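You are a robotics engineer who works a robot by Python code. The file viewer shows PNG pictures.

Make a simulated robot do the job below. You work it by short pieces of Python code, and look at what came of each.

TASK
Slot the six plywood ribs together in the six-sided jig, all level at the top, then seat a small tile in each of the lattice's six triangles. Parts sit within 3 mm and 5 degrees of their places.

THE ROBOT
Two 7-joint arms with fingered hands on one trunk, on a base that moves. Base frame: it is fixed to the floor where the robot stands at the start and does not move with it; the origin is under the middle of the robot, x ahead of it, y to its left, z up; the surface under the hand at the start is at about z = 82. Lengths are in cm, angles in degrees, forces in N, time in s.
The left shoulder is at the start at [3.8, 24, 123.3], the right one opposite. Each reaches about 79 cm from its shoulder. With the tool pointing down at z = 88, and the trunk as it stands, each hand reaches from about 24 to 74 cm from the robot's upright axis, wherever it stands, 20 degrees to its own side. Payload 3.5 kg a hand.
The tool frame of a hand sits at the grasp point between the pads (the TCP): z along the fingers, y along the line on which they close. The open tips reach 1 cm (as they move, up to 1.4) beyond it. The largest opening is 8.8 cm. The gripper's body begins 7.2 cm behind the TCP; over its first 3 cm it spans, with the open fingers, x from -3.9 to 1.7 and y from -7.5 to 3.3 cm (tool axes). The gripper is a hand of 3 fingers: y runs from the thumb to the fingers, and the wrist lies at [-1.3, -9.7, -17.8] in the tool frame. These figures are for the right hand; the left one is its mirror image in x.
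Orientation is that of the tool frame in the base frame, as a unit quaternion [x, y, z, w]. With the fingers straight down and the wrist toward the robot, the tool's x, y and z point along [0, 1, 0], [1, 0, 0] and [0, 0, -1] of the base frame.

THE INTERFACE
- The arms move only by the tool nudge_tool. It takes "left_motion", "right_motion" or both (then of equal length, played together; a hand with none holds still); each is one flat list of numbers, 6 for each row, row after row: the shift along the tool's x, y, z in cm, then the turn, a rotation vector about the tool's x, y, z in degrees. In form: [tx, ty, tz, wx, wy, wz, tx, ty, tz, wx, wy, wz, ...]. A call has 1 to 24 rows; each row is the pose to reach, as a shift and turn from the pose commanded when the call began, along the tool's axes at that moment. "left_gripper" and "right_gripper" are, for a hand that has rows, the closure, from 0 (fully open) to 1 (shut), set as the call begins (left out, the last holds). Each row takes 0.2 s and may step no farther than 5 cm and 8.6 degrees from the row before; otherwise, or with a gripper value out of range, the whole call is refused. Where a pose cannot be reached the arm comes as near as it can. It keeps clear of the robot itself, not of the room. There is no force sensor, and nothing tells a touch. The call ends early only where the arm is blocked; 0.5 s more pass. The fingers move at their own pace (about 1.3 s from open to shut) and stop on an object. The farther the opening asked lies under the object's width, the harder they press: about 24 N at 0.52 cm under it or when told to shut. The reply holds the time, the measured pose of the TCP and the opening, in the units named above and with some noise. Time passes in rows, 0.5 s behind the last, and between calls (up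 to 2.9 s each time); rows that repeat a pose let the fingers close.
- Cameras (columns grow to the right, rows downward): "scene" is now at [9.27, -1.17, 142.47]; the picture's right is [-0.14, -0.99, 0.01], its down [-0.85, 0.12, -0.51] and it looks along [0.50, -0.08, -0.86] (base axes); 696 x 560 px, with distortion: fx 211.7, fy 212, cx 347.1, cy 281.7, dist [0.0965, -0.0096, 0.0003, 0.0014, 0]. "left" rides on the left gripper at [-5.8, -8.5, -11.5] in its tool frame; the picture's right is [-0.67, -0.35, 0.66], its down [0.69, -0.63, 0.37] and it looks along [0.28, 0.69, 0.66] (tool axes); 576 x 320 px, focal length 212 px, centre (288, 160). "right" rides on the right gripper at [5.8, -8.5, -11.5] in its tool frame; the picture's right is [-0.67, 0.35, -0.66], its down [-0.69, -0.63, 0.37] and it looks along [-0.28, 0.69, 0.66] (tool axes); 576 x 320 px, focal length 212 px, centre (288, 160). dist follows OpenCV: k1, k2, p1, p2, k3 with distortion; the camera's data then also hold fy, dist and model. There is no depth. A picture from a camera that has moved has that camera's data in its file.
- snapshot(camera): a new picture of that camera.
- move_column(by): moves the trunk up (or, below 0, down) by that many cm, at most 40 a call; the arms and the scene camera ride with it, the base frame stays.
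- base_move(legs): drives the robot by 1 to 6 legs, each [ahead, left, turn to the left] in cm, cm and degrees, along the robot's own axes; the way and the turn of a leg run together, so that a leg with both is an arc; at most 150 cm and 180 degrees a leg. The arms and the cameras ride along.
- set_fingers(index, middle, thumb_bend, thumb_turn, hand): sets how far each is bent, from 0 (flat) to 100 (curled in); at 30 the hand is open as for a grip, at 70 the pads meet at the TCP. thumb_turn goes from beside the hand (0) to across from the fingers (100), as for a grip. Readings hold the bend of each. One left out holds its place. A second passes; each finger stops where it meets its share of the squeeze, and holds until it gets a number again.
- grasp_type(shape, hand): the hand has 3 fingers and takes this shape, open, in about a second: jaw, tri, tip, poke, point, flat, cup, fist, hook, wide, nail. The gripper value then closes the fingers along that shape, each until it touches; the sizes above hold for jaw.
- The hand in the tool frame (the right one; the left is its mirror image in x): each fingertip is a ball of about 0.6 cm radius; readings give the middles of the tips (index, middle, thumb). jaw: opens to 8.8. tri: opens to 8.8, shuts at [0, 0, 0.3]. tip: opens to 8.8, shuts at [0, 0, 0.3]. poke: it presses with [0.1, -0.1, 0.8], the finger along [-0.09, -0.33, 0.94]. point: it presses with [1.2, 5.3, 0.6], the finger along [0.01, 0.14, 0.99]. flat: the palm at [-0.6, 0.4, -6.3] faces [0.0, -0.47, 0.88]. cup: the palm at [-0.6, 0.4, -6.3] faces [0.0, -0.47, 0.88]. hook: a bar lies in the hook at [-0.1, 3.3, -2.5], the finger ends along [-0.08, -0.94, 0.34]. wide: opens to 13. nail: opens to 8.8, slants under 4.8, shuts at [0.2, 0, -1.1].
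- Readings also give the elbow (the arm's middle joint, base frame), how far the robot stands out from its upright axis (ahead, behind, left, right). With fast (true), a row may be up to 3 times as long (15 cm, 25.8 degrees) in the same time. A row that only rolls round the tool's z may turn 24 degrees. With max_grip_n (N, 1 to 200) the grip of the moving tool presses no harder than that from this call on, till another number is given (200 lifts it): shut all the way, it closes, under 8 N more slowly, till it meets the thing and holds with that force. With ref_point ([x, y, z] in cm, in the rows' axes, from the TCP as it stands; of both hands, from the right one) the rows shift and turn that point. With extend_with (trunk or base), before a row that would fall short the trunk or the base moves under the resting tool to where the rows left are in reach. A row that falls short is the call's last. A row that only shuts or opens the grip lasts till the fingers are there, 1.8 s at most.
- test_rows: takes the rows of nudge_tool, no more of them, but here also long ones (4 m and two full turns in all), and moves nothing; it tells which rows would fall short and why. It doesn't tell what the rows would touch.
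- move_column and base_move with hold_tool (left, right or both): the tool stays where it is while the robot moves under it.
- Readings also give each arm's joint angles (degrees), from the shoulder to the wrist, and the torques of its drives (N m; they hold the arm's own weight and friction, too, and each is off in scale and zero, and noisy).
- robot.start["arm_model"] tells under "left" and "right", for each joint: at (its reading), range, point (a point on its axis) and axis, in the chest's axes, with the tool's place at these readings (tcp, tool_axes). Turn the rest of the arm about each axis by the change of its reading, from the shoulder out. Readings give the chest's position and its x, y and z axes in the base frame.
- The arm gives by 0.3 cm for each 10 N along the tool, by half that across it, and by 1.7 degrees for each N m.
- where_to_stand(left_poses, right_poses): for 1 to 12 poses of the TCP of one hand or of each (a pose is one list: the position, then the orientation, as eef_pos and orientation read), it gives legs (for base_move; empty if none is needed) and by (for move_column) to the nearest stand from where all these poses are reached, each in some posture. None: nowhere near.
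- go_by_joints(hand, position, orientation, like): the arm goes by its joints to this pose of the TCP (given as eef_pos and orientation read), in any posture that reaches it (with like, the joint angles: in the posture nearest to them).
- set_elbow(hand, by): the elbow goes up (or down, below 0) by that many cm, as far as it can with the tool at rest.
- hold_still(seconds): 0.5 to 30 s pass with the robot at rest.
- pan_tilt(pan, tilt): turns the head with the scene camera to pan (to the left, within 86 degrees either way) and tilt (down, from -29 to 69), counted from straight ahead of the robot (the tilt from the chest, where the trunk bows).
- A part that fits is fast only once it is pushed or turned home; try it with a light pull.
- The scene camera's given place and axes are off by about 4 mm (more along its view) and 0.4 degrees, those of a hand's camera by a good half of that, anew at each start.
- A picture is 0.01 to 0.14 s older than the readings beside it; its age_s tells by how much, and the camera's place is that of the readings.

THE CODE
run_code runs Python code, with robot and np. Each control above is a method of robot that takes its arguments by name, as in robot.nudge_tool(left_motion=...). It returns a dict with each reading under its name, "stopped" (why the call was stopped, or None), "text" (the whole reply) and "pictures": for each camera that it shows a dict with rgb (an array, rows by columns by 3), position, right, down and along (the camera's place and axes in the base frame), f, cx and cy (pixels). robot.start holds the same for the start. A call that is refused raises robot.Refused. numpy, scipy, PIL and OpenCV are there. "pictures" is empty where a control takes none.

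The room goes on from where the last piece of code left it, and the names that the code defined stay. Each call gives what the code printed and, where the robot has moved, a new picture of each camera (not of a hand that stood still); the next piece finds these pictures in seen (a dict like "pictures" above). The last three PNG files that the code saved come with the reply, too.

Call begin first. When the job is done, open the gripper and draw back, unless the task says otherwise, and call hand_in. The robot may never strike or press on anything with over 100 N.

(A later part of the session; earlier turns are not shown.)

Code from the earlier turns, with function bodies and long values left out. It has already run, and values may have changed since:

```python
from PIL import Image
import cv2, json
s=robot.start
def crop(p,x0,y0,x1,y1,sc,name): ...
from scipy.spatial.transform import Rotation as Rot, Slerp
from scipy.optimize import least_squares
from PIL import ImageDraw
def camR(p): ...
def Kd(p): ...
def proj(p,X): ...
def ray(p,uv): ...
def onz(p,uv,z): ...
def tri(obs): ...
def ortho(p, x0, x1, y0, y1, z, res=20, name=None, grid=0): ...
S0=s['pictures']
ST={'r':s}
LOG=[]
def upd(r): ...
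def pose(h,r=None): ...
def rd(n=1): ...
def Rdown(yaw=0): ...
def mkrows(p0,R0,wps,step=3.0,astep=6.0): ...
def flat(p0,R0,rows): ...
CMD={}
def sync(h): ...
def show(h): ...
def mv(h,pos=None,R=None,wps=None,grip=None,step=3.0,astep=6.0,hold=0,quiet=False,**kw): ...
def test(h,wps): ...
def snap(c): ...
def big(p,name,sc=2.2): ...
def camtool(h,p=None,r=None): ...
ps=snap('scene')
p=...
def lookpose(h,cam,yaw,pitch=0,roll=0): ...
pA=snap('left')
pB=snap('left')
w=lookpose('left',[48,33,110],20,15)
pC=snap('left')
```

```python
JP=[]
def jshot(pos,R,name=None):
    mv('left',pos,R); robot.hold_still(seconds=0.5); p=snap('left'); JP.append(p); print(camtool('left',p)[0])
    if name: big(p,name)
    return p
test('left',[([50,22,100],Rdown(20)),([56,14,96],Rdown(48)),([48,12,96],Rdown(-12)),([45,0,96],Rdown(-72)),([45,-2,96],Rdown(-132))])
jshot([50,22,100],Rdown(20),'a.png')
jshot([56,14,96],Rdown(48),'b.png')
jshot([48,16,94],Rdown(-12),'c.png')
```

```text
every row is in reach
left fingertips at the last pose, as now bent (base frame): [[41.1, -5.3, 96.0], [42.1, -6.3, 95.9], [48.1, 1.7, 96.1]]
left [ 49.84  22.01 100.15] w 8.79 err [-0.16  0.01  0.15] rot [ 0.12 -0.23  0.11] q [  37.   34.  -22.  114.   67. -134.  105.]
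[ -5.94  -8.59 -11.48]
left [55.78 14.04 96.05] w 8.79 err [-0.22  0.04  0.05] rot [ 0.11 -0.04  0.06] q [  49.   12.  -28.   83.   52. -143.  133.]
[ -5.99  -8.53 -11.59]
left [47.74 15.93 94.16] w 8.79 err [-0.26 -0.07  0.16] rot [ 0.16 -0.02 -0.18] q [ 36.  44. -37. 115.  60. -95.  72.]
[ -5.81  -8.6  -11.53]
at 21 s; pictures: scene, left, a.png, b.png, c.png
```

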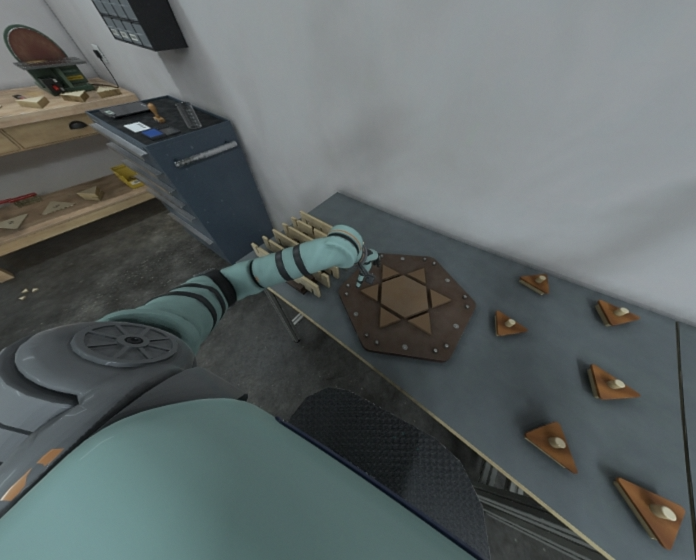

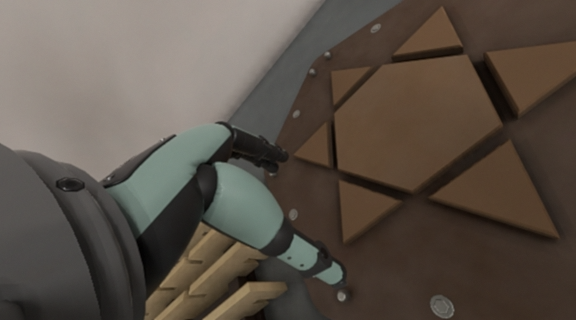

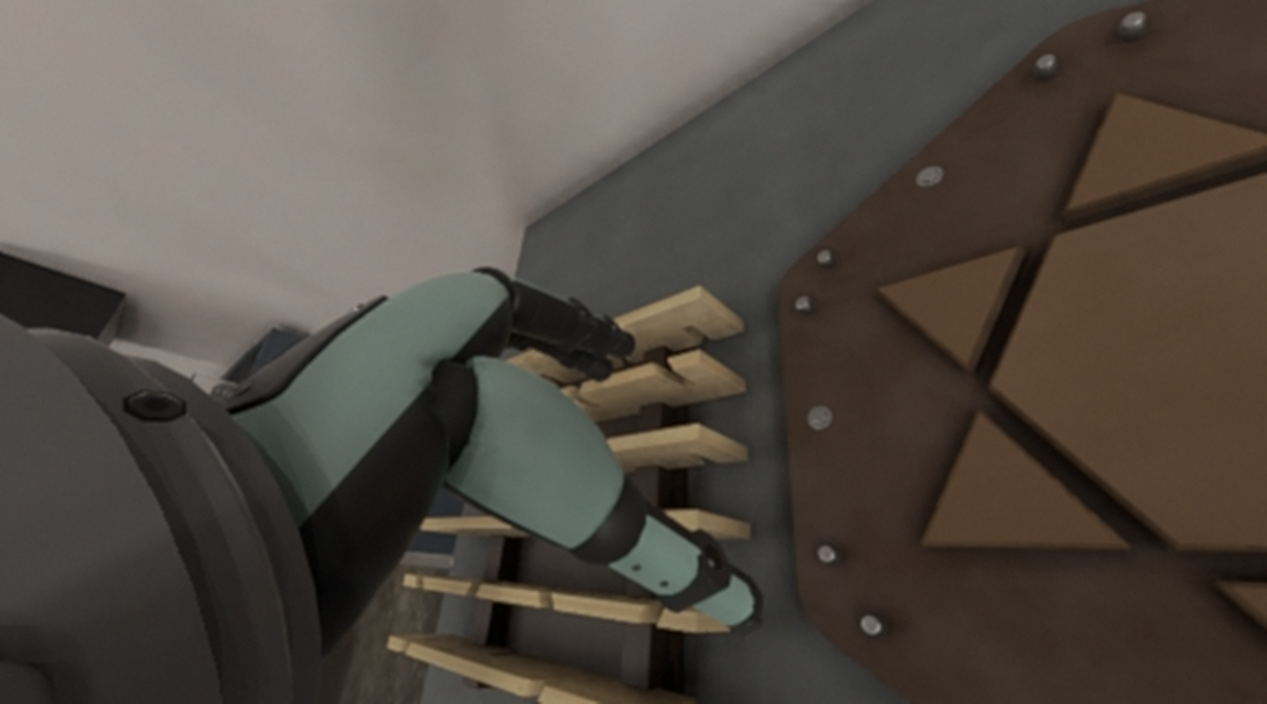

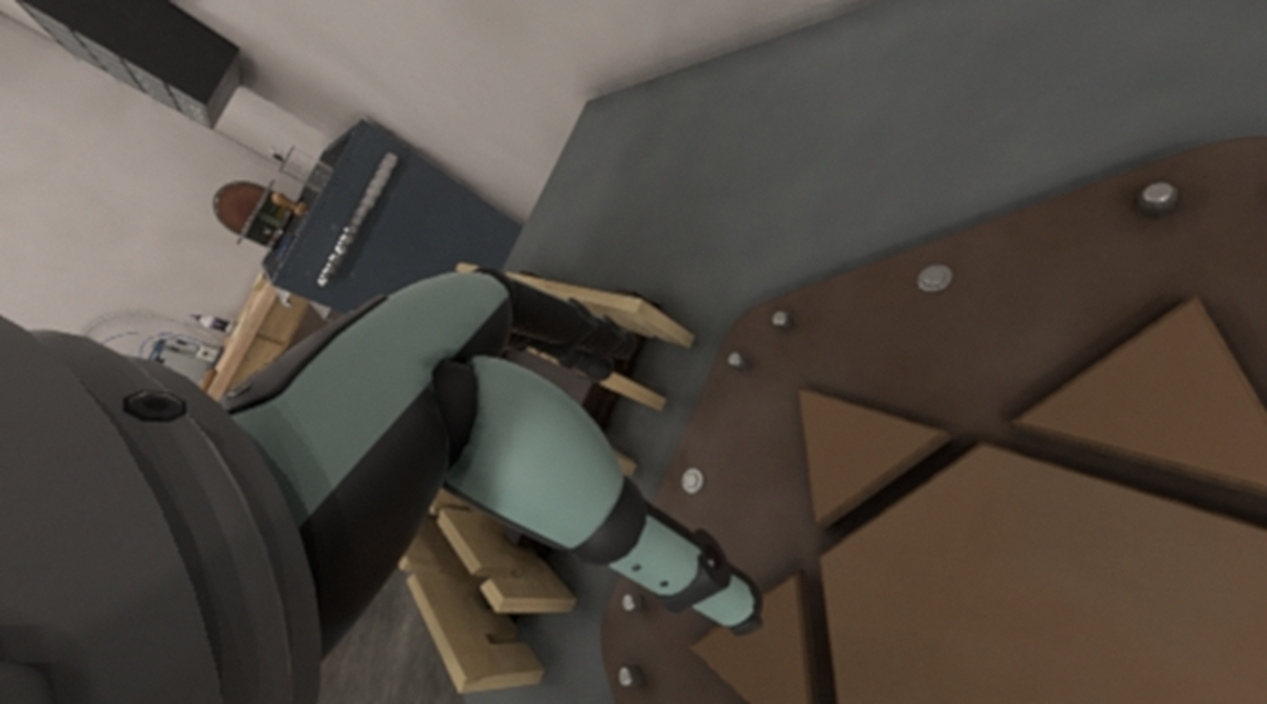

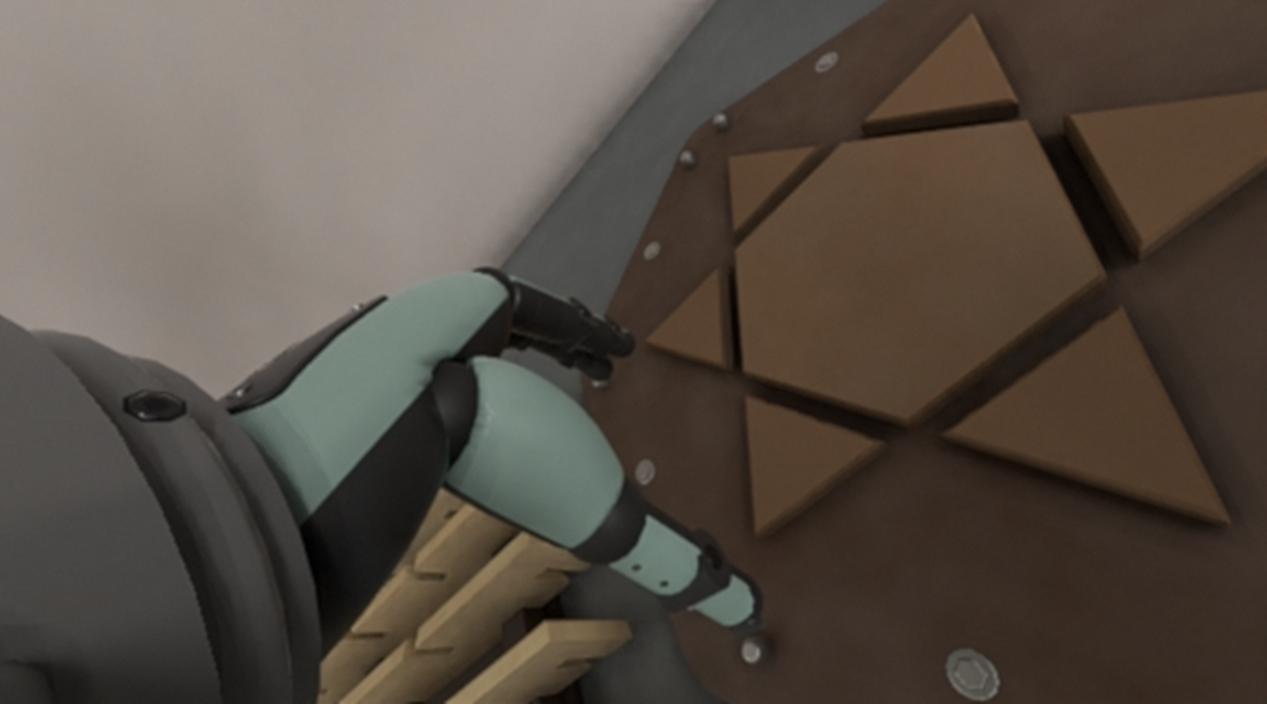

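```python
jshot([54,10,104],Rdown(-40))
jshot([58,6,96],Rdown(-72),'a.png')
jshot([60,-2,98],Rdown(-110),'b.png')
jshot([53,-3,93],Rdown(-132),'c.png')
```

```text
left [ 53.78   9.96 104.14] w 8.79 err [-0.22 -0.04  0.14] rot [-0.05  0.1  -0.2 ] q [ 57.  40. -36.  98.  85. -91.  40.]
[ -5.92  -8.56 -11.53]
left [57.8   5.93 96.29] w 8.79 err [-0.2  -0.07  0.29] rot [-0.1  -0.13 -0.17] q [ 60.  25. -35.  65.  98. -85. -15.]
[ -5.77  -8.56 -11.28]
left [59.11  0.24 97.44] w 8.79 err [-0.89  2.24 -0.56] rot [-0.    0.   11.85] q [ 84.   5. -28.  11. 108. -96. -57.]
[ -5.7   -8.91 -11.48]
left [52.43 -2.01 92.52] w 8.79 err [-0.57  0.99 -0.48] rot [ 0.15  0.07 11.98] q [  70.    5.  -32.   33.  112. -109.  -56.]
[ -5.85  -8.63 -11.41]
at 29 s; pictures: scene, left, a.png, b.png, c.png
```

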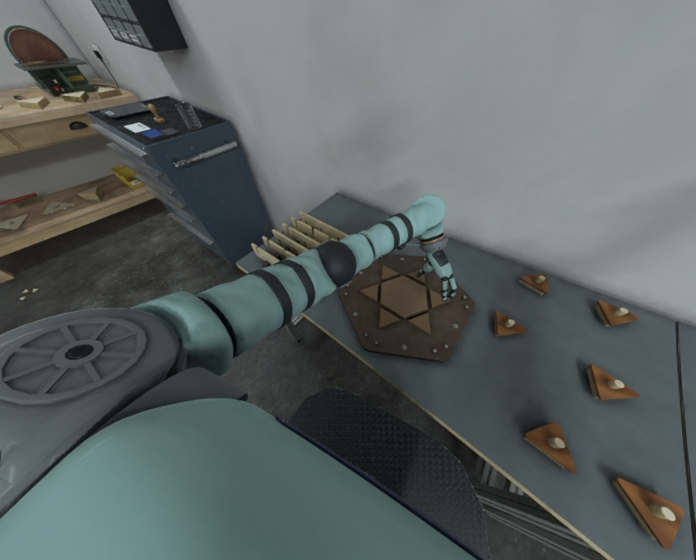

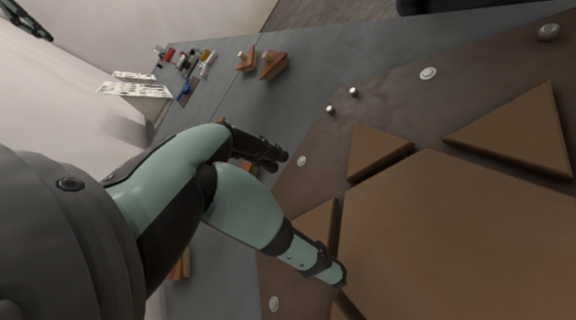

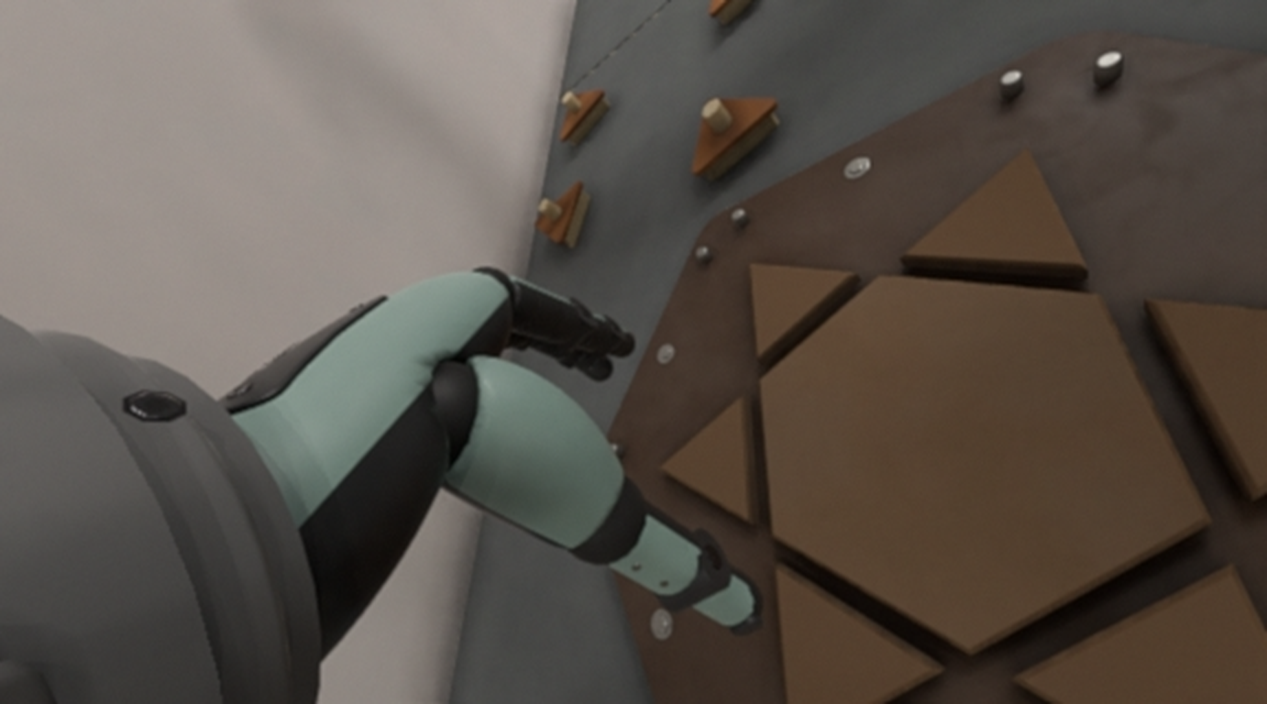

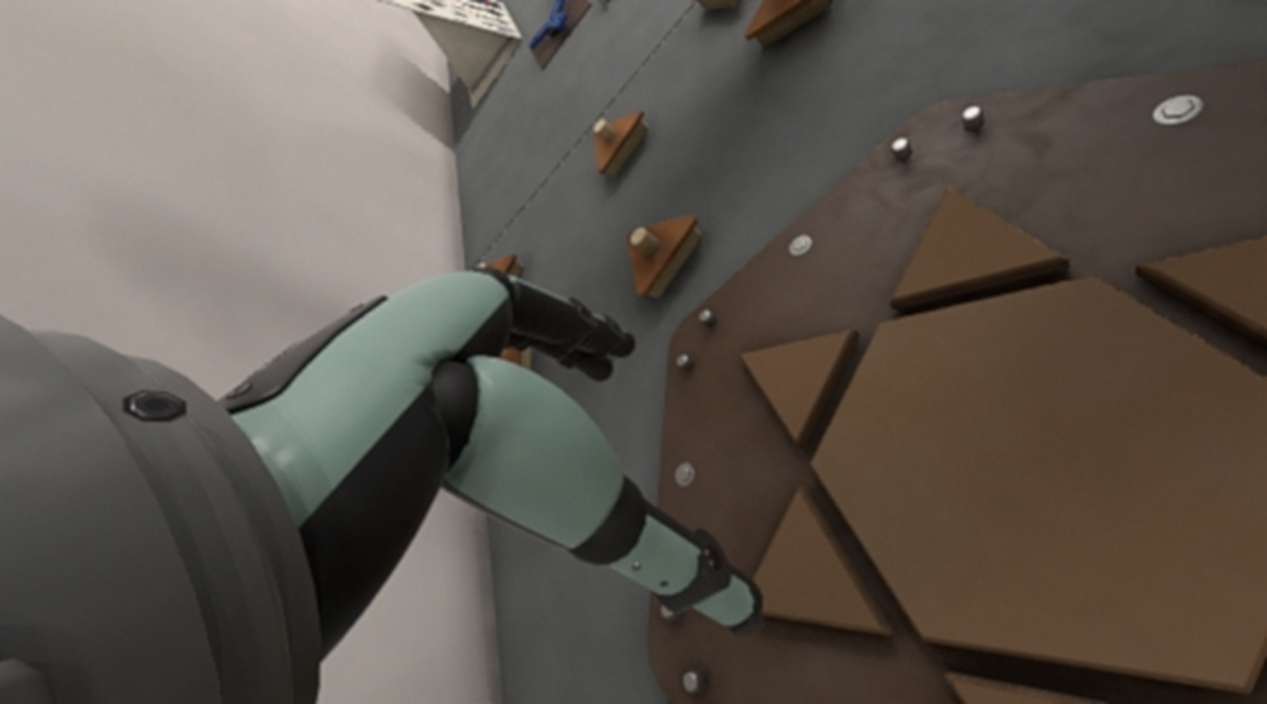

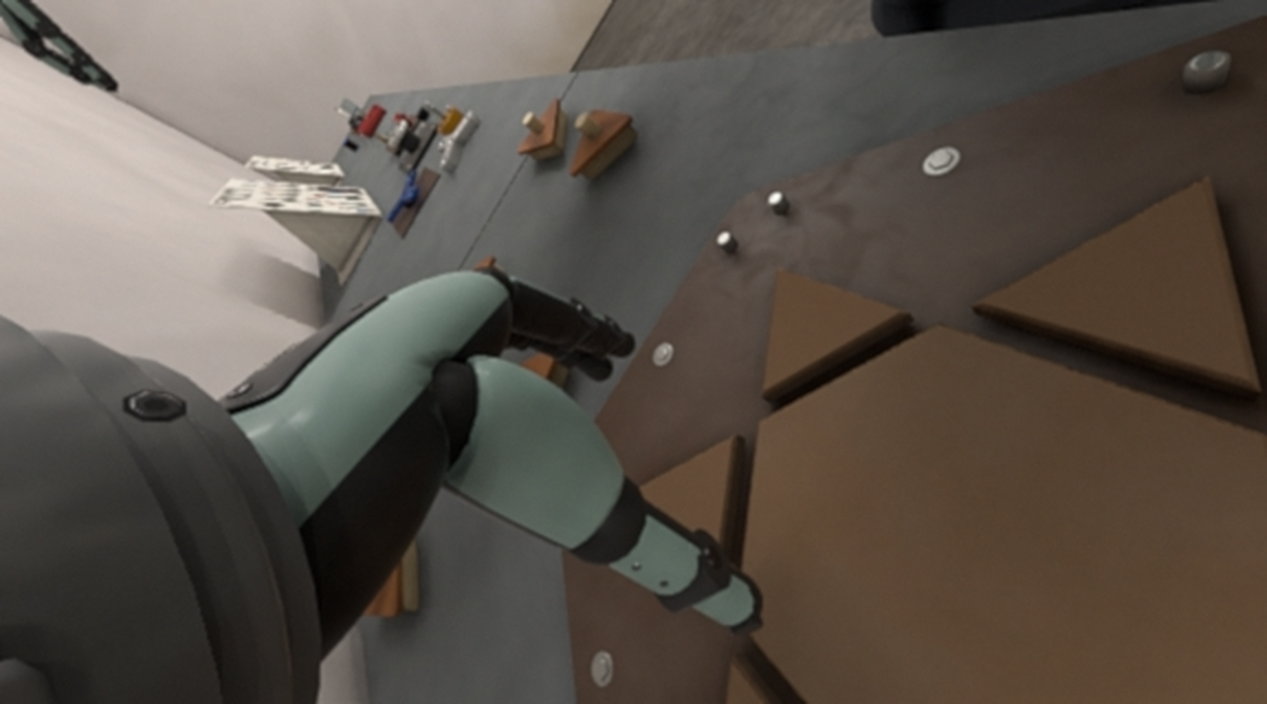

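```python
print(ST['r']['text'][:300])
sync('left')
_mv=mv
def mv(h,*a,tol=0.7,**k):
    r=_mv(h,*a,**k); p,R=pose(h)
    e=np.linalg.norm(p-CMD[h][0]); ea=np.degrees((R*CMD[h][1].inv()).magnitude())
    if e>tol or ea>2.5: print('!! OFF by %.2f cm %.1f deg'%(e,ea)); print(r['text'].split('t: ')[0][:400]); 
    return r
from scipy.ndimage import map_coordinates, gaussian_filter
def handmask_open():
    m=np.zeros((320,576),np.uint8)
    P=np.array([(0,305),(120,345),(230,390),(370,288),(480,258),(590,290),(645,335),(625,390),(590,392),(645,490),(725,530),(775,590),(765,640),(725,640),(560,560),(440,500),(335,660),(330,704),(0,704)])/2.2
    cv2.fillPoly(m,[P.round().astype(np.int32)],1); return m>0
HM=handmask_open()
def corr(p,d):
    # correct camera pose by d (3 shift cm, 3 rot deg) in camera axes
    q=dict(p); C=camR(p); q['position']=p['position']+C.T@np.array(d[:3]); C2=(C.T@Rot.from_rotvec(np.radians(d[3:6])).as_matrix()).T
    q['right'],q['down'],q['along']=C2; return q
def edges(p,segs,chan,rng=4,mask=None,sp=0.5,trim=0.5,minc=3.0,sig=0.7):
    # segs: (A,B,inside point or None, polarity); returns list of (segidx,t,uv,strength)
    img=gaussian_filter(chan.astype(float),sig); H,W=img.shape; out=[]
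    ss=np.arange(-rng-1,rng+1.01,0.25)
    for i,(A,B,I,pol) in enumerate(segs):
        L=np.linalg.norm(B-A); 
        if L<=2*trim: ts=np.array([0.5])
        else: ts=np.linspace(trim/L,1-trim/L,max(1,int((L-2*trim)/sp)+1))
        X=A+ts[:,None]*(B-A)
        ok=((X-p['position'])@np.array(p['along']))>2
        uv=proj(p,X); tg=proj(p,X+(B-A)/L*0.05)-uv; tg/=np.linalg.norm(tg,axis=1)[:,None]+1e-12
        n=np.c_[-tg[:,1],tg[:,0]]
        sg=np.sign(((proj(p,X+np.array(I)*0.05)-uv)*n).sum(1)); n*=sg[:,None]
        for t,u,nn,tt,o in zip(ts,uv,n,tg,ok):
            if not o or not(rng+2<u[0]<W-rng-3 and rng+2<u[1]<H-rng-3): continue
            if mask is not None and mask[int(u[1]),int(u[0])]: continue
            pr=0
            for k in(-1,0,1):
                q=u+k*tt+ss[:,None]*nn+PO; pr=pr+map_coordinates(img,[q[:,1],q[:,0]],order=1)/3
            g=(pr[4:]-pr[:-4]); g=np.abs(g) if pol==0 else g*pol; sc=ss[2:-2]
            j=np.argmax(g*np.exp(-0.5*(sc/(rng*1.2))**2))
            while 0<j<len(g)-1 and (g[j+1]>g[j] or g[j-1]>g[j]): j+= 1 if g[j+1]>g[j] else -1
            if j<2 or j>len(g)-3 or g[j]<minc: continue
            c=np.polyfit(sc[j-2:j+3],g[j-2:j+3],2); off=np.clip(-c[1]/(2*c[0]) if c[0]<0 else sc[j],sc[j]-.4,sc[j]+.4)
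            out.append((i,t,u[0]+off*nn[0],u[1]+off*nn[1],nn[0],nn[1],g[j]))
    return np.array(out).reshape(-1,7)
PO=np.array([-0.5,-0.5])  # pixel index = coordinate + PO
def eres(p,segs,E):
    if len(E)==0: return np.zeros(0)
    A=np.array([s[0] for s in segs]);B=np.array([s[1] for s in segs]); i=E[:,0].astype(int)
    X=A[i]+E[:,1:2]*(B[i]-A[i]); return ((proj(p,X)-E[:,2:4])*E[:,4:6]).sum(1)
def u2(a): a=np.radians(a); return np.array([np.cos(a),np.sin(a),0.])
def jigsegs(J):
    cx,cy,yaw,z,d,g=J[:6]; C=np.array([cx,cy,z]); S=[]
    for k in range(6):
        a=yaw+60*k; n=u2(a); t=u2(a+90); ah=d-g; hs=ah*np.tan(np.pi/6)
        S.append((C+n*ah-t*hs,C+n*ah+t*hs,-n,1))
        c=C+n*d*4/3; ri=d/3-g; V=[c+2*ri*u2(a+120*j) for j in range(3)]
        for j in range(3): S.append((V[j],V[(j+1)%3],-u2(a+120*j+60),1))
    return S
def draw(p,segs,name=None,sc=2.2,E=None,box=None,col=(0,255,0),pts=None):
    h,w=p['rgb'].shape[:2]; x0,y0,x1,y1=box or (0,0,w,h)
    im=Image.fromarray(np.asarray(p['rgb']).astype(np.uint8)).resize((int((x1-x0)*sc),int((y1-y0)*sc)),Image.BICUBIC,box=(x0,y0,x1,y1)); D=ImageDraw.Draw(im)
    f=lambda uv:(uv+PO+0.5-[x0,y0])*sc
    for sg in segs:
        X=sg[0]+np.linspace(0,1,8)[:,None]*(sg[1]-sg[0]); X=X[((X-p['position'])@np.array(p['along']))>2]
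        if len(X)>1: D.line([tuple(u) for u in f(proj(p,X))],fill=col,width=1)
    if E is not None:
        for u in f(E[:,2:4]): D.ellipse([u[0]-1,u[1]-1,u[0]+1,u[1]+1],fill=(255,0,0))
    if pts is not None:
        for u in f(proj(p,pts)): D.ellipse([u[0]-2,u[1]-2,u[0]+2,u[1]+2],outline=(0,255,255))
    if name: im.save(name)
    return im
print(tri([(JP[0],(878/2.2,291/2.2)),(JP[1],(801/2.2,391/2.2)),(JP[2],(647/2.2,343/2.2))]))
print(tri([(JP[0],(1119/2.2,95/2.2)),(JP[1],(1196/2.2,297/2.2)),(JP[2],(729/2.2,156/2.2))]))
print(tri([(JP[0],(923/2.2,545/2.2)),(JP[1],(692/2.2,650/2.2)),(JP[2],(756/2.2,533/2.2))]))
print(tri([(JP[4],(751/2.2,264/2.2)),(JP[5],(742/2.2,355/2.2)),(JP[2],(972/2.2,14/2.2))]))
print(tri([(JP[4],(1027/2.2,151/2.2)),(JP[5],(948/2.2,187/2.2)),(JP[6],(781/2.2,269/2.2))]))
print(tri([(JP[6],(1207/2.2,179/2.2)),(JP[2],(1226/2.2,520/2.2))]))
```

```text
t: 28.6
left_eef_pos: [52.43, -2.01, 92.52]
left_orientation: [0.966, -0.259, -0.001, -0.001]
left_width: 8.79
left_shape: jaw
left_bend: [30.0, 30.0, 30.0, 97.0]
left_fingertips: [[-0.55, 4.85, 0.14], [0.91, 5.02, 0.31], [0.05, -5.02, 0.14]]
left_joint angles: [70.4, 4.9, -31.5, 32.8, 111.6, -109.2
(array([61.48, 15.21, 84.1 ]), [array([-0.49, -0.12]), array([-0.24,  0.08]), array([ 0.47, -0.22])])
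(array([65.81,  1.3 , 84.27]), [array([-1.21, -1.17]), array([-0.46,  1.17]), array([0.7 , 0.05])])
(array([47.3 , 18.35, 84.43]), [array([-0.04, -0.87]), array([-0.66, -0.23]), array([0.94, 0.4 ])])
(array([56.21, -9.38, 84.  ]), [array([ 0.12, -0.14]), array([-0.56, -0.53]), array([-0.75,  1.25])])
(array([42.06, -5.87, 84.14]), [array([ 0.15, -0.45]), array([0.31, 0.43]), array([-0.26, -0.01])])
(array([37.5 ,  7.83, 83.81]), [array([-1.15, -0.21]), array([-1.03,  0.53])])
at 29 s; pictures: none, as the robot has not moved
```

```python
def chanR(p): 
    a=p['rgb'].astype(float); return a[...,0]*1.0+0.3*a[...,1]-0.5*a[...,2]
J=np.array([51.8,4.6,-13.5,84.15,7.8,0.62]); M=np.zeros(6)
def toolcam(p):
    # camera pose derived from the tool reading instead of the given camera pose
    P,R=pose(p['cam'],p['read']); q=dict(p); q['position']=P+R.apply(CT[p['cam']][0]); C=CT[p['cam']][1]@R.as_matrix().T
    q['right'],q['down'],q['along']=C; return q
cs=[camtool('left',p,p['read']) for p in LOG if p['cam']=='left']
CT={'left':(np.mean([c[0] for c in cs],0),Rot.from_matrix([c[1] for c in cs]).mean().as_matrix())}
print(CT)
def fitjig(PS,J,M,sp=0.0,sr=0.0,its=(8,5,3,2)):
    n=len(PS); D=np.zeros((n,6))
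    for rng in its:
        S=jigsegs(J); Es=[edges(corr(p,M+D[i]),S,chanR(p),rng,HM) for i,p in enumerate(PS)]
        def f(x):
            S=jigsegs(x[:6]); r=[]
            DD=x[12:].reshape(n,6) if sp else D
            for i,p in enumerate(PS): r.append(eres(corr(p,x[6:12]+DD[i]),S,Es[i])/0.4)
            r.append(x[6:12]/[.3,.3,.3,.3,.3,.3]*3)
            if sp: r.append((DD/np.array([sp]*3+[sr]*3)).ravel()*3)
            return np.concatenate(r)
        x0=np.r_[J,M,D.ravel()] if sp else np.r_[J,M]
        o=least_squares(f,x0,loss='soft_l1'); J,M=o.x[:6],o.x[6:12]
        if sp: D=o.x[12:].reshape(n,6)
    S=jigsegs(J)
    print('J',J,'M',M); print([ '%.2f'%np.median(np.abs(eres(corr(p,M+D[i]),S,Es[i]))) for i,p in enumerate(PS)])
    return J,M,D,Es
J1,M1,D1,E1=fitjig(JP,J,M)
J2,M2,D2,E2=fitjig([toolcam(p) for p in JP],J,M)
J3,M3,D3,E3=fitjig(JP,J1,M1,0.1,0.15,(3,2)); print(D3)
J4,M4,D4,E4=fitjig([toolcam(p) for p in JP],J1,M1,0.1,0.15,(3,2)); print(D4)
draw(corr(JP[2],M1),jigsegs(J1),'a.png',4,E1[2],(270,0,576,260))
draw(corr(JP[4],M1),jigsegs(J1),'b.png',4,E1[4],(270,60,576,320))
```

```text
Traceback (most recent call last):
  File "code10", line 9, in <module>
    cs=[camtool('left',p,p['read']) for p in LOG if p['cam']=='left']
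        ~~~~~~~^^^^^^^^^^^^^^^^^^^^
  File "code4", line 3, in camtool
    P,R=pose(h,r); return R.inv().apply(p['position']-P), (camR(p)@R.as_matrix())
        ~~~~^^^^^
  File "code3", line 9, in pose
    r=r or ST['r']; return np.array(r[h+'_eef_pos'],float),Rot.from_quat(r[h+'_orientation'])
                                    ~^^^^^^^^^^^^^^
KeyError: 'left_eef_pos'
at 29 s; pictures: none, as the robot has not moved
```

```python
print(LOG[-1]['read'])
def snap(c,hold=True):
    if hold: rd()
    r=robot.snapshot(camera=c); p=dict(r['pictures'][c]); p['cam']=c; p['read']={k:v for k,v in ST['r'].items() if k not in('pictures','text')}; LOG.append(p); return p
def fitjig(PS,J,M,sp=0.0,sr=0.0,its=(8,5,3,2)):
    n=len(PS); D=np.zeros((n,6))
    for rng in its:
        S=jigsegs(J); Es=[edges(corr(p,M+D[i]),S,chanR(p),rng,HM) for i,p in enumerate(PS)]
        def f(x):
            S=jigsegs(x[:6]); r=[]
            DD=x[12:].reshape(n,6) if sp else D
            for i,p in enumerate(PS): r.append(eres(corr(p,x[6:12]+DD[i]),S,Es[i])/0.4)
            r.append(x[6:12]/[.3,.3,.3,.3,.3,.3]*1)
            if sp: r.append((DD/np.array([sp]*3+[sr]*3)).ravel()*1)
            return np.concatenate(r)
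        x0=np.r_[J,M,D.ravel()] if sp else np.r_[J,M]
        o=least_squares(f,x0,loss='soft_l1'); J,M=o.x[:6],o.x[6:12]
        if sp: D=o.x[12:].reshape(n,6)
    S=jigsegs(J)
    print('J',J,'M',M); print([ '%.2f'%np.median(np.abs(eres(corr(p,M+D[i]),S,Es[i]))) for i,p in enumerate(PS)])
    return J,M,D,Es
J1,M1,D1,E1=fitjig(JP,J,M)
J3,M3,D3,E3=fitjig(JP,J1,M1,0.05,0.1,(3,2)); print(D3)
draw(corr(JP[2],M1),jigsegs(J1),'a.png',4,E1[2],(270,0,576,260))
draw(corr(JP[4],M1),jigsegs(J1),'b.png',4,E1[4],(270,60,576,320))
for i in range(4):
    p=snap('left'); print(p['position'],pose('left')[0],camtool('left',p)[0])
```

```text
{'stopped': None, 'taken': ''}
J [ 51.9    4.59 -12.36  84.57   7.88   0.6 ] M [-0.06 -0.06 -0.    0.05 -0.3  -0.55]
['0.22', '0.26', '0.27', '0.16', '0.19', '0.24', '0.48']
J [ 51.84   4.64 -12.48  84.59   7.83   0.6 ] M [-0.07 -0.12  0.16 -0.11 -0.04 -0.4 ]
['0.22', '0.24', '0.18', '0.17', '0.20', '0.24', '0.23']
[[-0.01  0.2   0.05  0.4   0.05 -0.1 ]
 [ 0.04 -0.01 -0.02 -0.1  -0.14  0.21]
 [ 0.01  0.06  0.02  0.15 -0.07 -0.04]
 [-0.02 -0.02  0.08 -0.02  0.01  0.01]
 [-0.01 -0.11 -0.06 -0.16  0.13  0.08]
 [ 0.02 -0.04  0.01  0.01  0.07 -0.06]
 [-0.03  0.02 -0.17 -0.02 -0.06 -0.03]]
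[ 51.7    8.36 103.96] [52.44 -1.99 92.52] [ -5.85  -8.61 -11.41]
[ 51.7    8.36 103.96] [52.44 -1.99 92.52] [ -5.85  -8.61 -11.41]
[ 51.7    8.36 103.96] [52.43 -1.99 92.52] [ -5.84  -8.61 -11.41]
[ 51.7    8.36 103.96] [52.44 -1.99 92.52] [ -5.85  -8.61 -11.41]
at 31 s; pictures: scene, a.png, b.png
```

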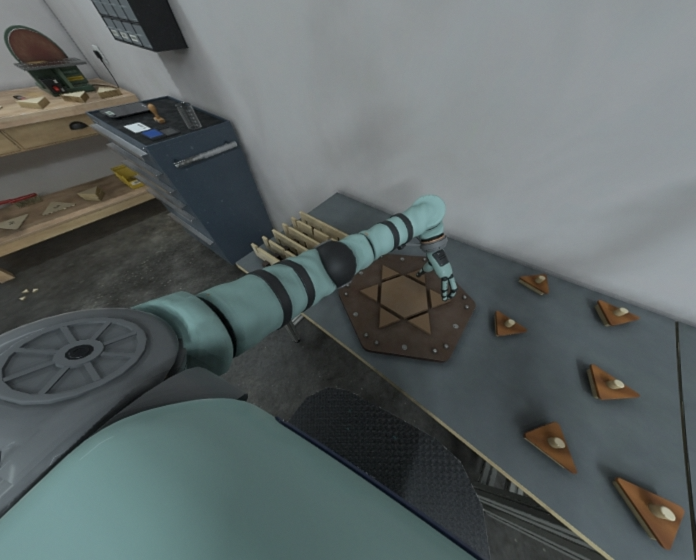

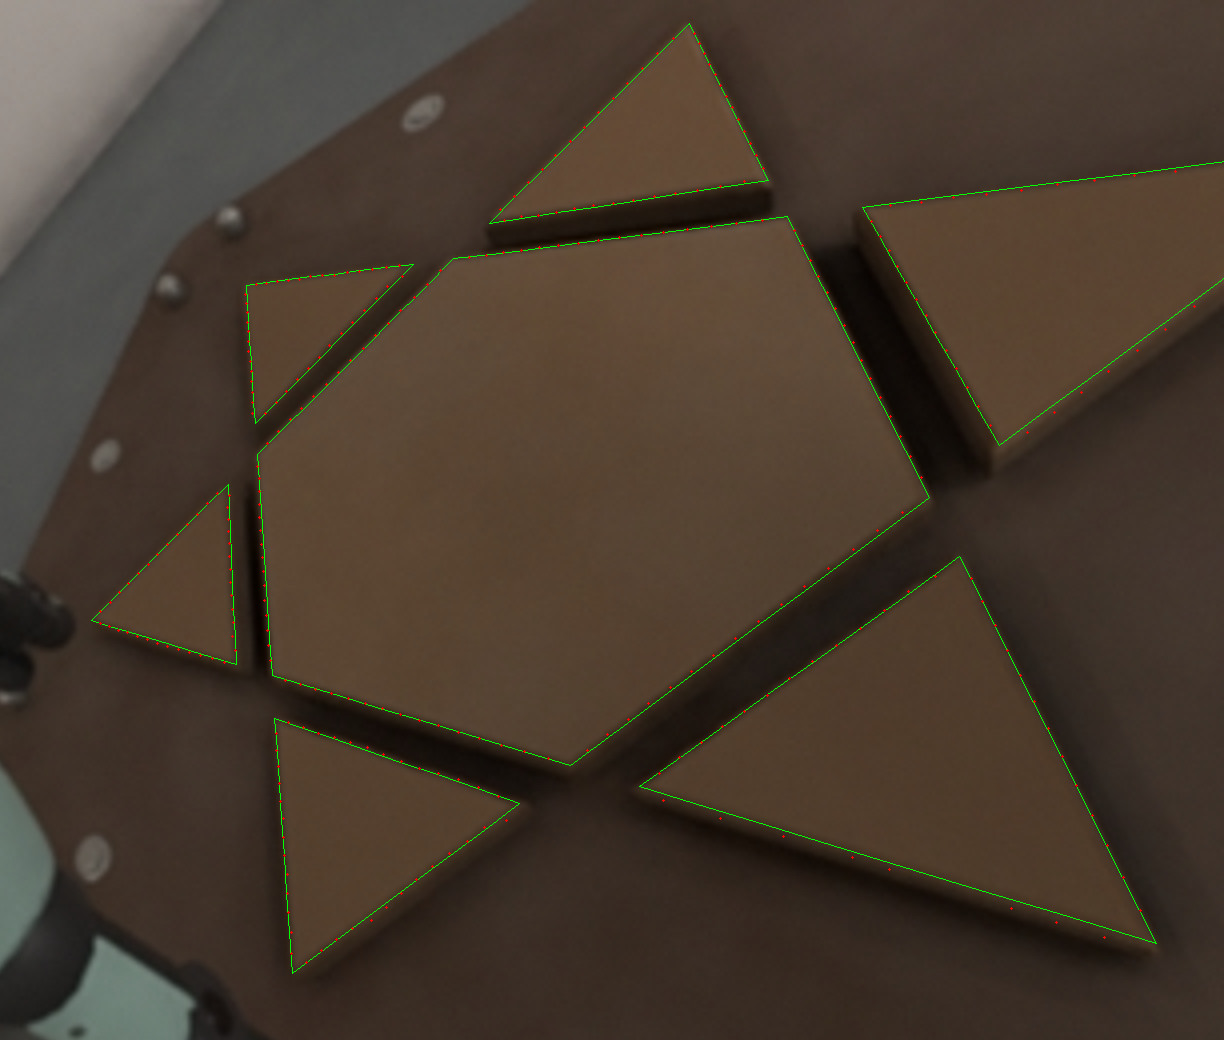

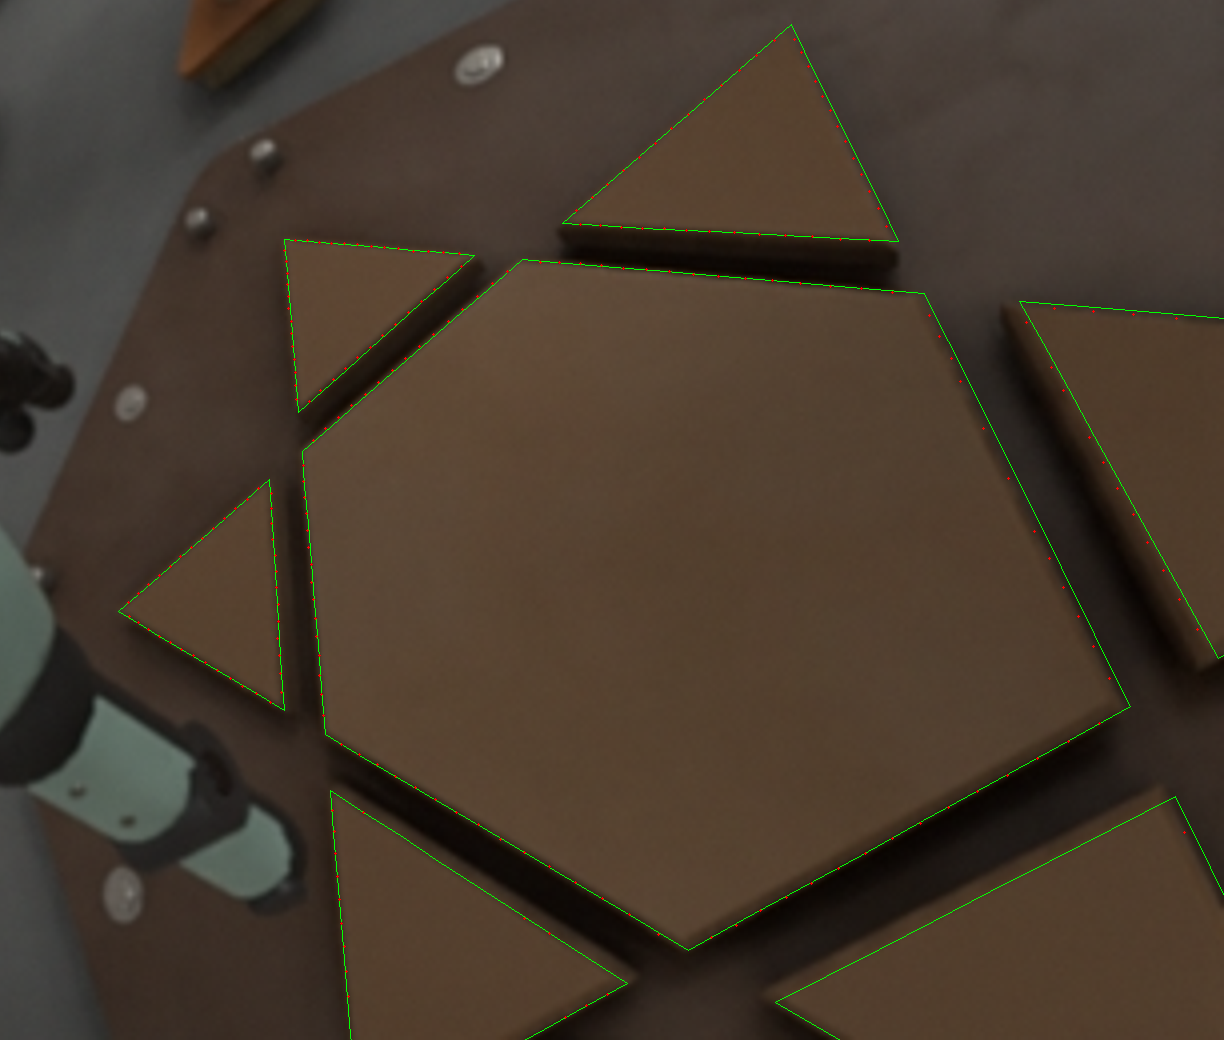

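```python
def boltpts(J,rb,zb): return np.array([[J[0],J[1],zb]+rb*u2(J[2]+30+60*k) for k in range(6)])
def pinpts(J,lp,zp): return np.array([[J[0],J[1],zp]+J[4]*u2(J[2]+60*k)+sg*lp*u2(J[2]+60*k+90) for k in range(6) for sg in(-1,1)])
def blob(p,X,rad=1.5,mask=HM):
    if (X-p['position'])@np.array(p['along'])<3: return None
    u=proj(p,X)[0]; H,W=p['rgb'].shape[:2]
    if not(8<u[0]<W-8 and 8<u[1]<H-8) or (mask is not None and mask[int(u[1]),int(u[0])]): return None
    res=20; xs=np.arange(-rad,rad,1/res); XX,YY=np.meshgrid(xs,xs,indexing='ij')
    P=np.c_[XX.ravel()+X[0],YY.ravel()+X[1],np.full(XX.size,X[2])]; uv=proj(p,P)+PO
    if uv.min()<0 or uv[:,0].max()>W-1 or uv[:,1].max()>H-1: return None
    if mask is not None and mask[uv[:,1].astype(int),uv[:,0].astype(int)].mean()>0.02: return None
    b=map_coordinates(p['rgb'][...,2].astype(float),[uv[:,1],uv[:,0]],order=1).reshape(XX.shape)
    rr=np.hypot(XX,YY); bg=np.median(b[rr>rad*0.85]); fg=np.percentile(b[rr<0.6],35)
    if fg-bg<12: return None
    w=np.clip((b-bg)/(fg-bg)*2-0.5,0,1)*(rr<rad*0.9)
    c=np.array([(w*XX).sum(),(w*YY).sum(),0])/w.sum()
    return proj(p,X+c)[0],np.sqrt(w.sum()/np.pi)/res
print(tri([(corr(JP[0],M1),(929/2.2,176/2.2)),(corr(JP[1],M1),(934/2.2,278/2.2)),(corr(JP[2],M1),(651/2.2,250/2.2))]))
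print(tri([(corr(JP[4],M1),(1108/2.2,60/2.2)),(corr(JP[5],M1),(972/2.2,112/2.2)),(corr(JP[6],M1),(777/2.2,197/2.2))]))
JPall=JP+[S0['left'],LOG[0],pC]
rb,zb=16.6,83.6
for it in range(3):
    B=boltpts(J1,rb,zb); BO=[]
    for i,p in enumerate(JPall):
        for k in range(6):
            o=blob(corr(p,M1),B[k])
            if o: BO.append((i,k,o[0],o[1]))
    def f(x):
        B=boltpts([x[0],x[1],x[2]],x[3],x[4]); return np.concatenate([(proj(corr(JPall[i],x[5:]),B[k])[0]-u)/0.15 for i,k,u,_ in BO]+[x[5:]/0.3])
    o=least_squares(f,np.r_[J1[:3],rb,zb,M1],loss='soft_l1'); rb,zb=o.x[3:5]; print(len(BO),o.x)
print(np.c_[[b[0] for b in BO],[b[1] for b in BO],(o.fun[:-6]*0.15).reshape(-1,2),[b[3] for b in BO]])
print(np.sqrt(np.diag(np.linalg.inv(o.jac.T@o.jac))))
```

```text
(array([68.15,  9.82, 83.88]), [array([-0.08,  0.04]), array([-0.24, -0.09]), array([ 0.18, -0.11])])
(array([38.28, -7.55, 85.3 ]), [array([ 0.47, -0.4 ]), array([0.83, 0.18]), array([-0.85,  0.33])])
12 [ 51.85   4.66 -12.64  17.05  83.52  -0.12  -0.19   0.16  -0.19   0.14  -0.16]
27 [ 51.86   4.62 -12.62  17.08  83.58  -0.13  -0.13   0.07  -0.07   0.11  -0.23]
27 [ 51.86   4.62 -12.63  17.08  83.58  -0.15  -0.14   0.06  -0.08   0.12  -0.21]
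[[ 0.    0.   -0.8   0.11  0.76]
 [ 0.    1.   -0.61 -0.46  0.75]
 [ 1.    0.   -0.01  0.32  0.75]
 [ 1.    1.    0.28  0.09  0.75]
 [ 2.    0.   -0.09 -0.13  0.82]
 [ 2.    5.   -0.18  0.18  0.83]
 [ 3.    0.   -0.07 -0.32  0.75]
 [ 3.    4.   -1.05  0.    0.76]
 [ 3.    5.   -0.33 -0.1   0.78]
 [ 4.    4.    0.03 -0.01  0.79]
 [ 4.    5.    0.27 -0.07  0.79]
 [ 5.    3.    0.03  0.09  0.73]
 [ 5.    4.   -0.14 -0.05  0.78]
 [ 5.    5.    0.29 -0.44  0.77]
 [ 6.    3.    0.85 -0.04  0.75]
 [ 6.    4.   -0.31  0.46  0.78]
 [ 7.    0.    0.1  -0.01  0.84]
 [ 7.    1.    0.19  0.03  0.79]
 [ 7.    2.    0.   -0.2   0.75]
 [ 7.    5.    0.15  0.07  0.82]
 [ 8.    0.   -0.17 -0.03  0.89]
 [ 8.    1.   -0.16  0.17  0.83]
 [ 8.    2.    0.13  0.12  0.78]
 [ 8.    3.    0.19  0.26  0.75]
 [ 8.    4.    0.11 -0.06  0.77]
 [ 8.    5.   -0.06 -0.13  0.84]
 [ 9.    1.    0.02 -0.05  0.73]]
[0.01 0.01 0.04 0.01 0.09 0.07 0.04 0.07 0.04 0.04 0.05]
at 31 s; pictures: none, as the robot has not moved
```

```python
ML=np.array([-0.11,-0.13,0.07,-0.06,0.03,-0.3])
pF=[p for p in LOG if p['cam']=='left'][1]
print(pF['position'])
cA,cB,cC,cF=[corr(p,ML) for p in(pA,pB,pC,pF)]
cJ0,cJ1=corr(JP[0],ML),corr(JP[1],ML)
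k=2.2
print('r6 top right far',tri([(cC,(960/k,10/k)),(cJ0,(700/k,286/k)),(cJ1,(646/k,297/k))]))
print('r6 bot right',tri([(cC,(962/k,108/k)),(cJ0,(738/k,335/k)),(cJ1,(689/k,346/k))]))
print('r6 top left',tri([(cA,(603/k,161/k)),(cF,(709/k,164/k)),(cC,(463/k,248/k))]))
print('r2 top left far',tri([(cB,(568/k,219/k)),(cF,(654/k,365/k)),(cC,(450/k,510/k))]))
print('r2 top right near',tri([(cC,(1119/k,519/k)),(cJ1,(494/k,610/k))]))
print('r1 top right near',tri([(cC,(1178/k,704/k)),(cJ1,(459/k,692/k))]))
crop(pB,380,20,576,130,6,'a.png')
crop(pC,380,0,500,130,8,'b.png')
crop(pC,320,200,560,320,5,'c.png')
```

```text
[ 37.92  38.49 115.59]
r6 top right far (array([65.83, 24.71, 88.48]), [array([-0.71,  0.3 ]), array([ 0.27, -0.67]), array([-0.22,  0.64])])
r6 bot right (array([64.67, 25.04, 82.88]), [array([-1.03,  1.65]), array([ 0.88, -1.74]), array([-0.92,  0.68])])
r6 top left (array([72.39, 57.  , 88.99]), [array([-0.69,  0.92]), array([ 0.54, -0.34]), array([-0.03, -0.38])])
r2 top left far (array([53.09, 61.51, 88.86]), [array([-1.11,  0.45]), array([ 0.59, -0.73]), array([0.48, 0.51])])
r2 top right near (array([45.16, 29.38, 88.9 ]), [array([0.09, 0.09]), array([ 0.02, -0.05])])
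r1 top right near (array([40.22, 30.44, 88.72]), [array([-0.06, -0.07]), array([-0.02,  0.03])])
at 31 s; pictures: a.png, b.png, c.png
```

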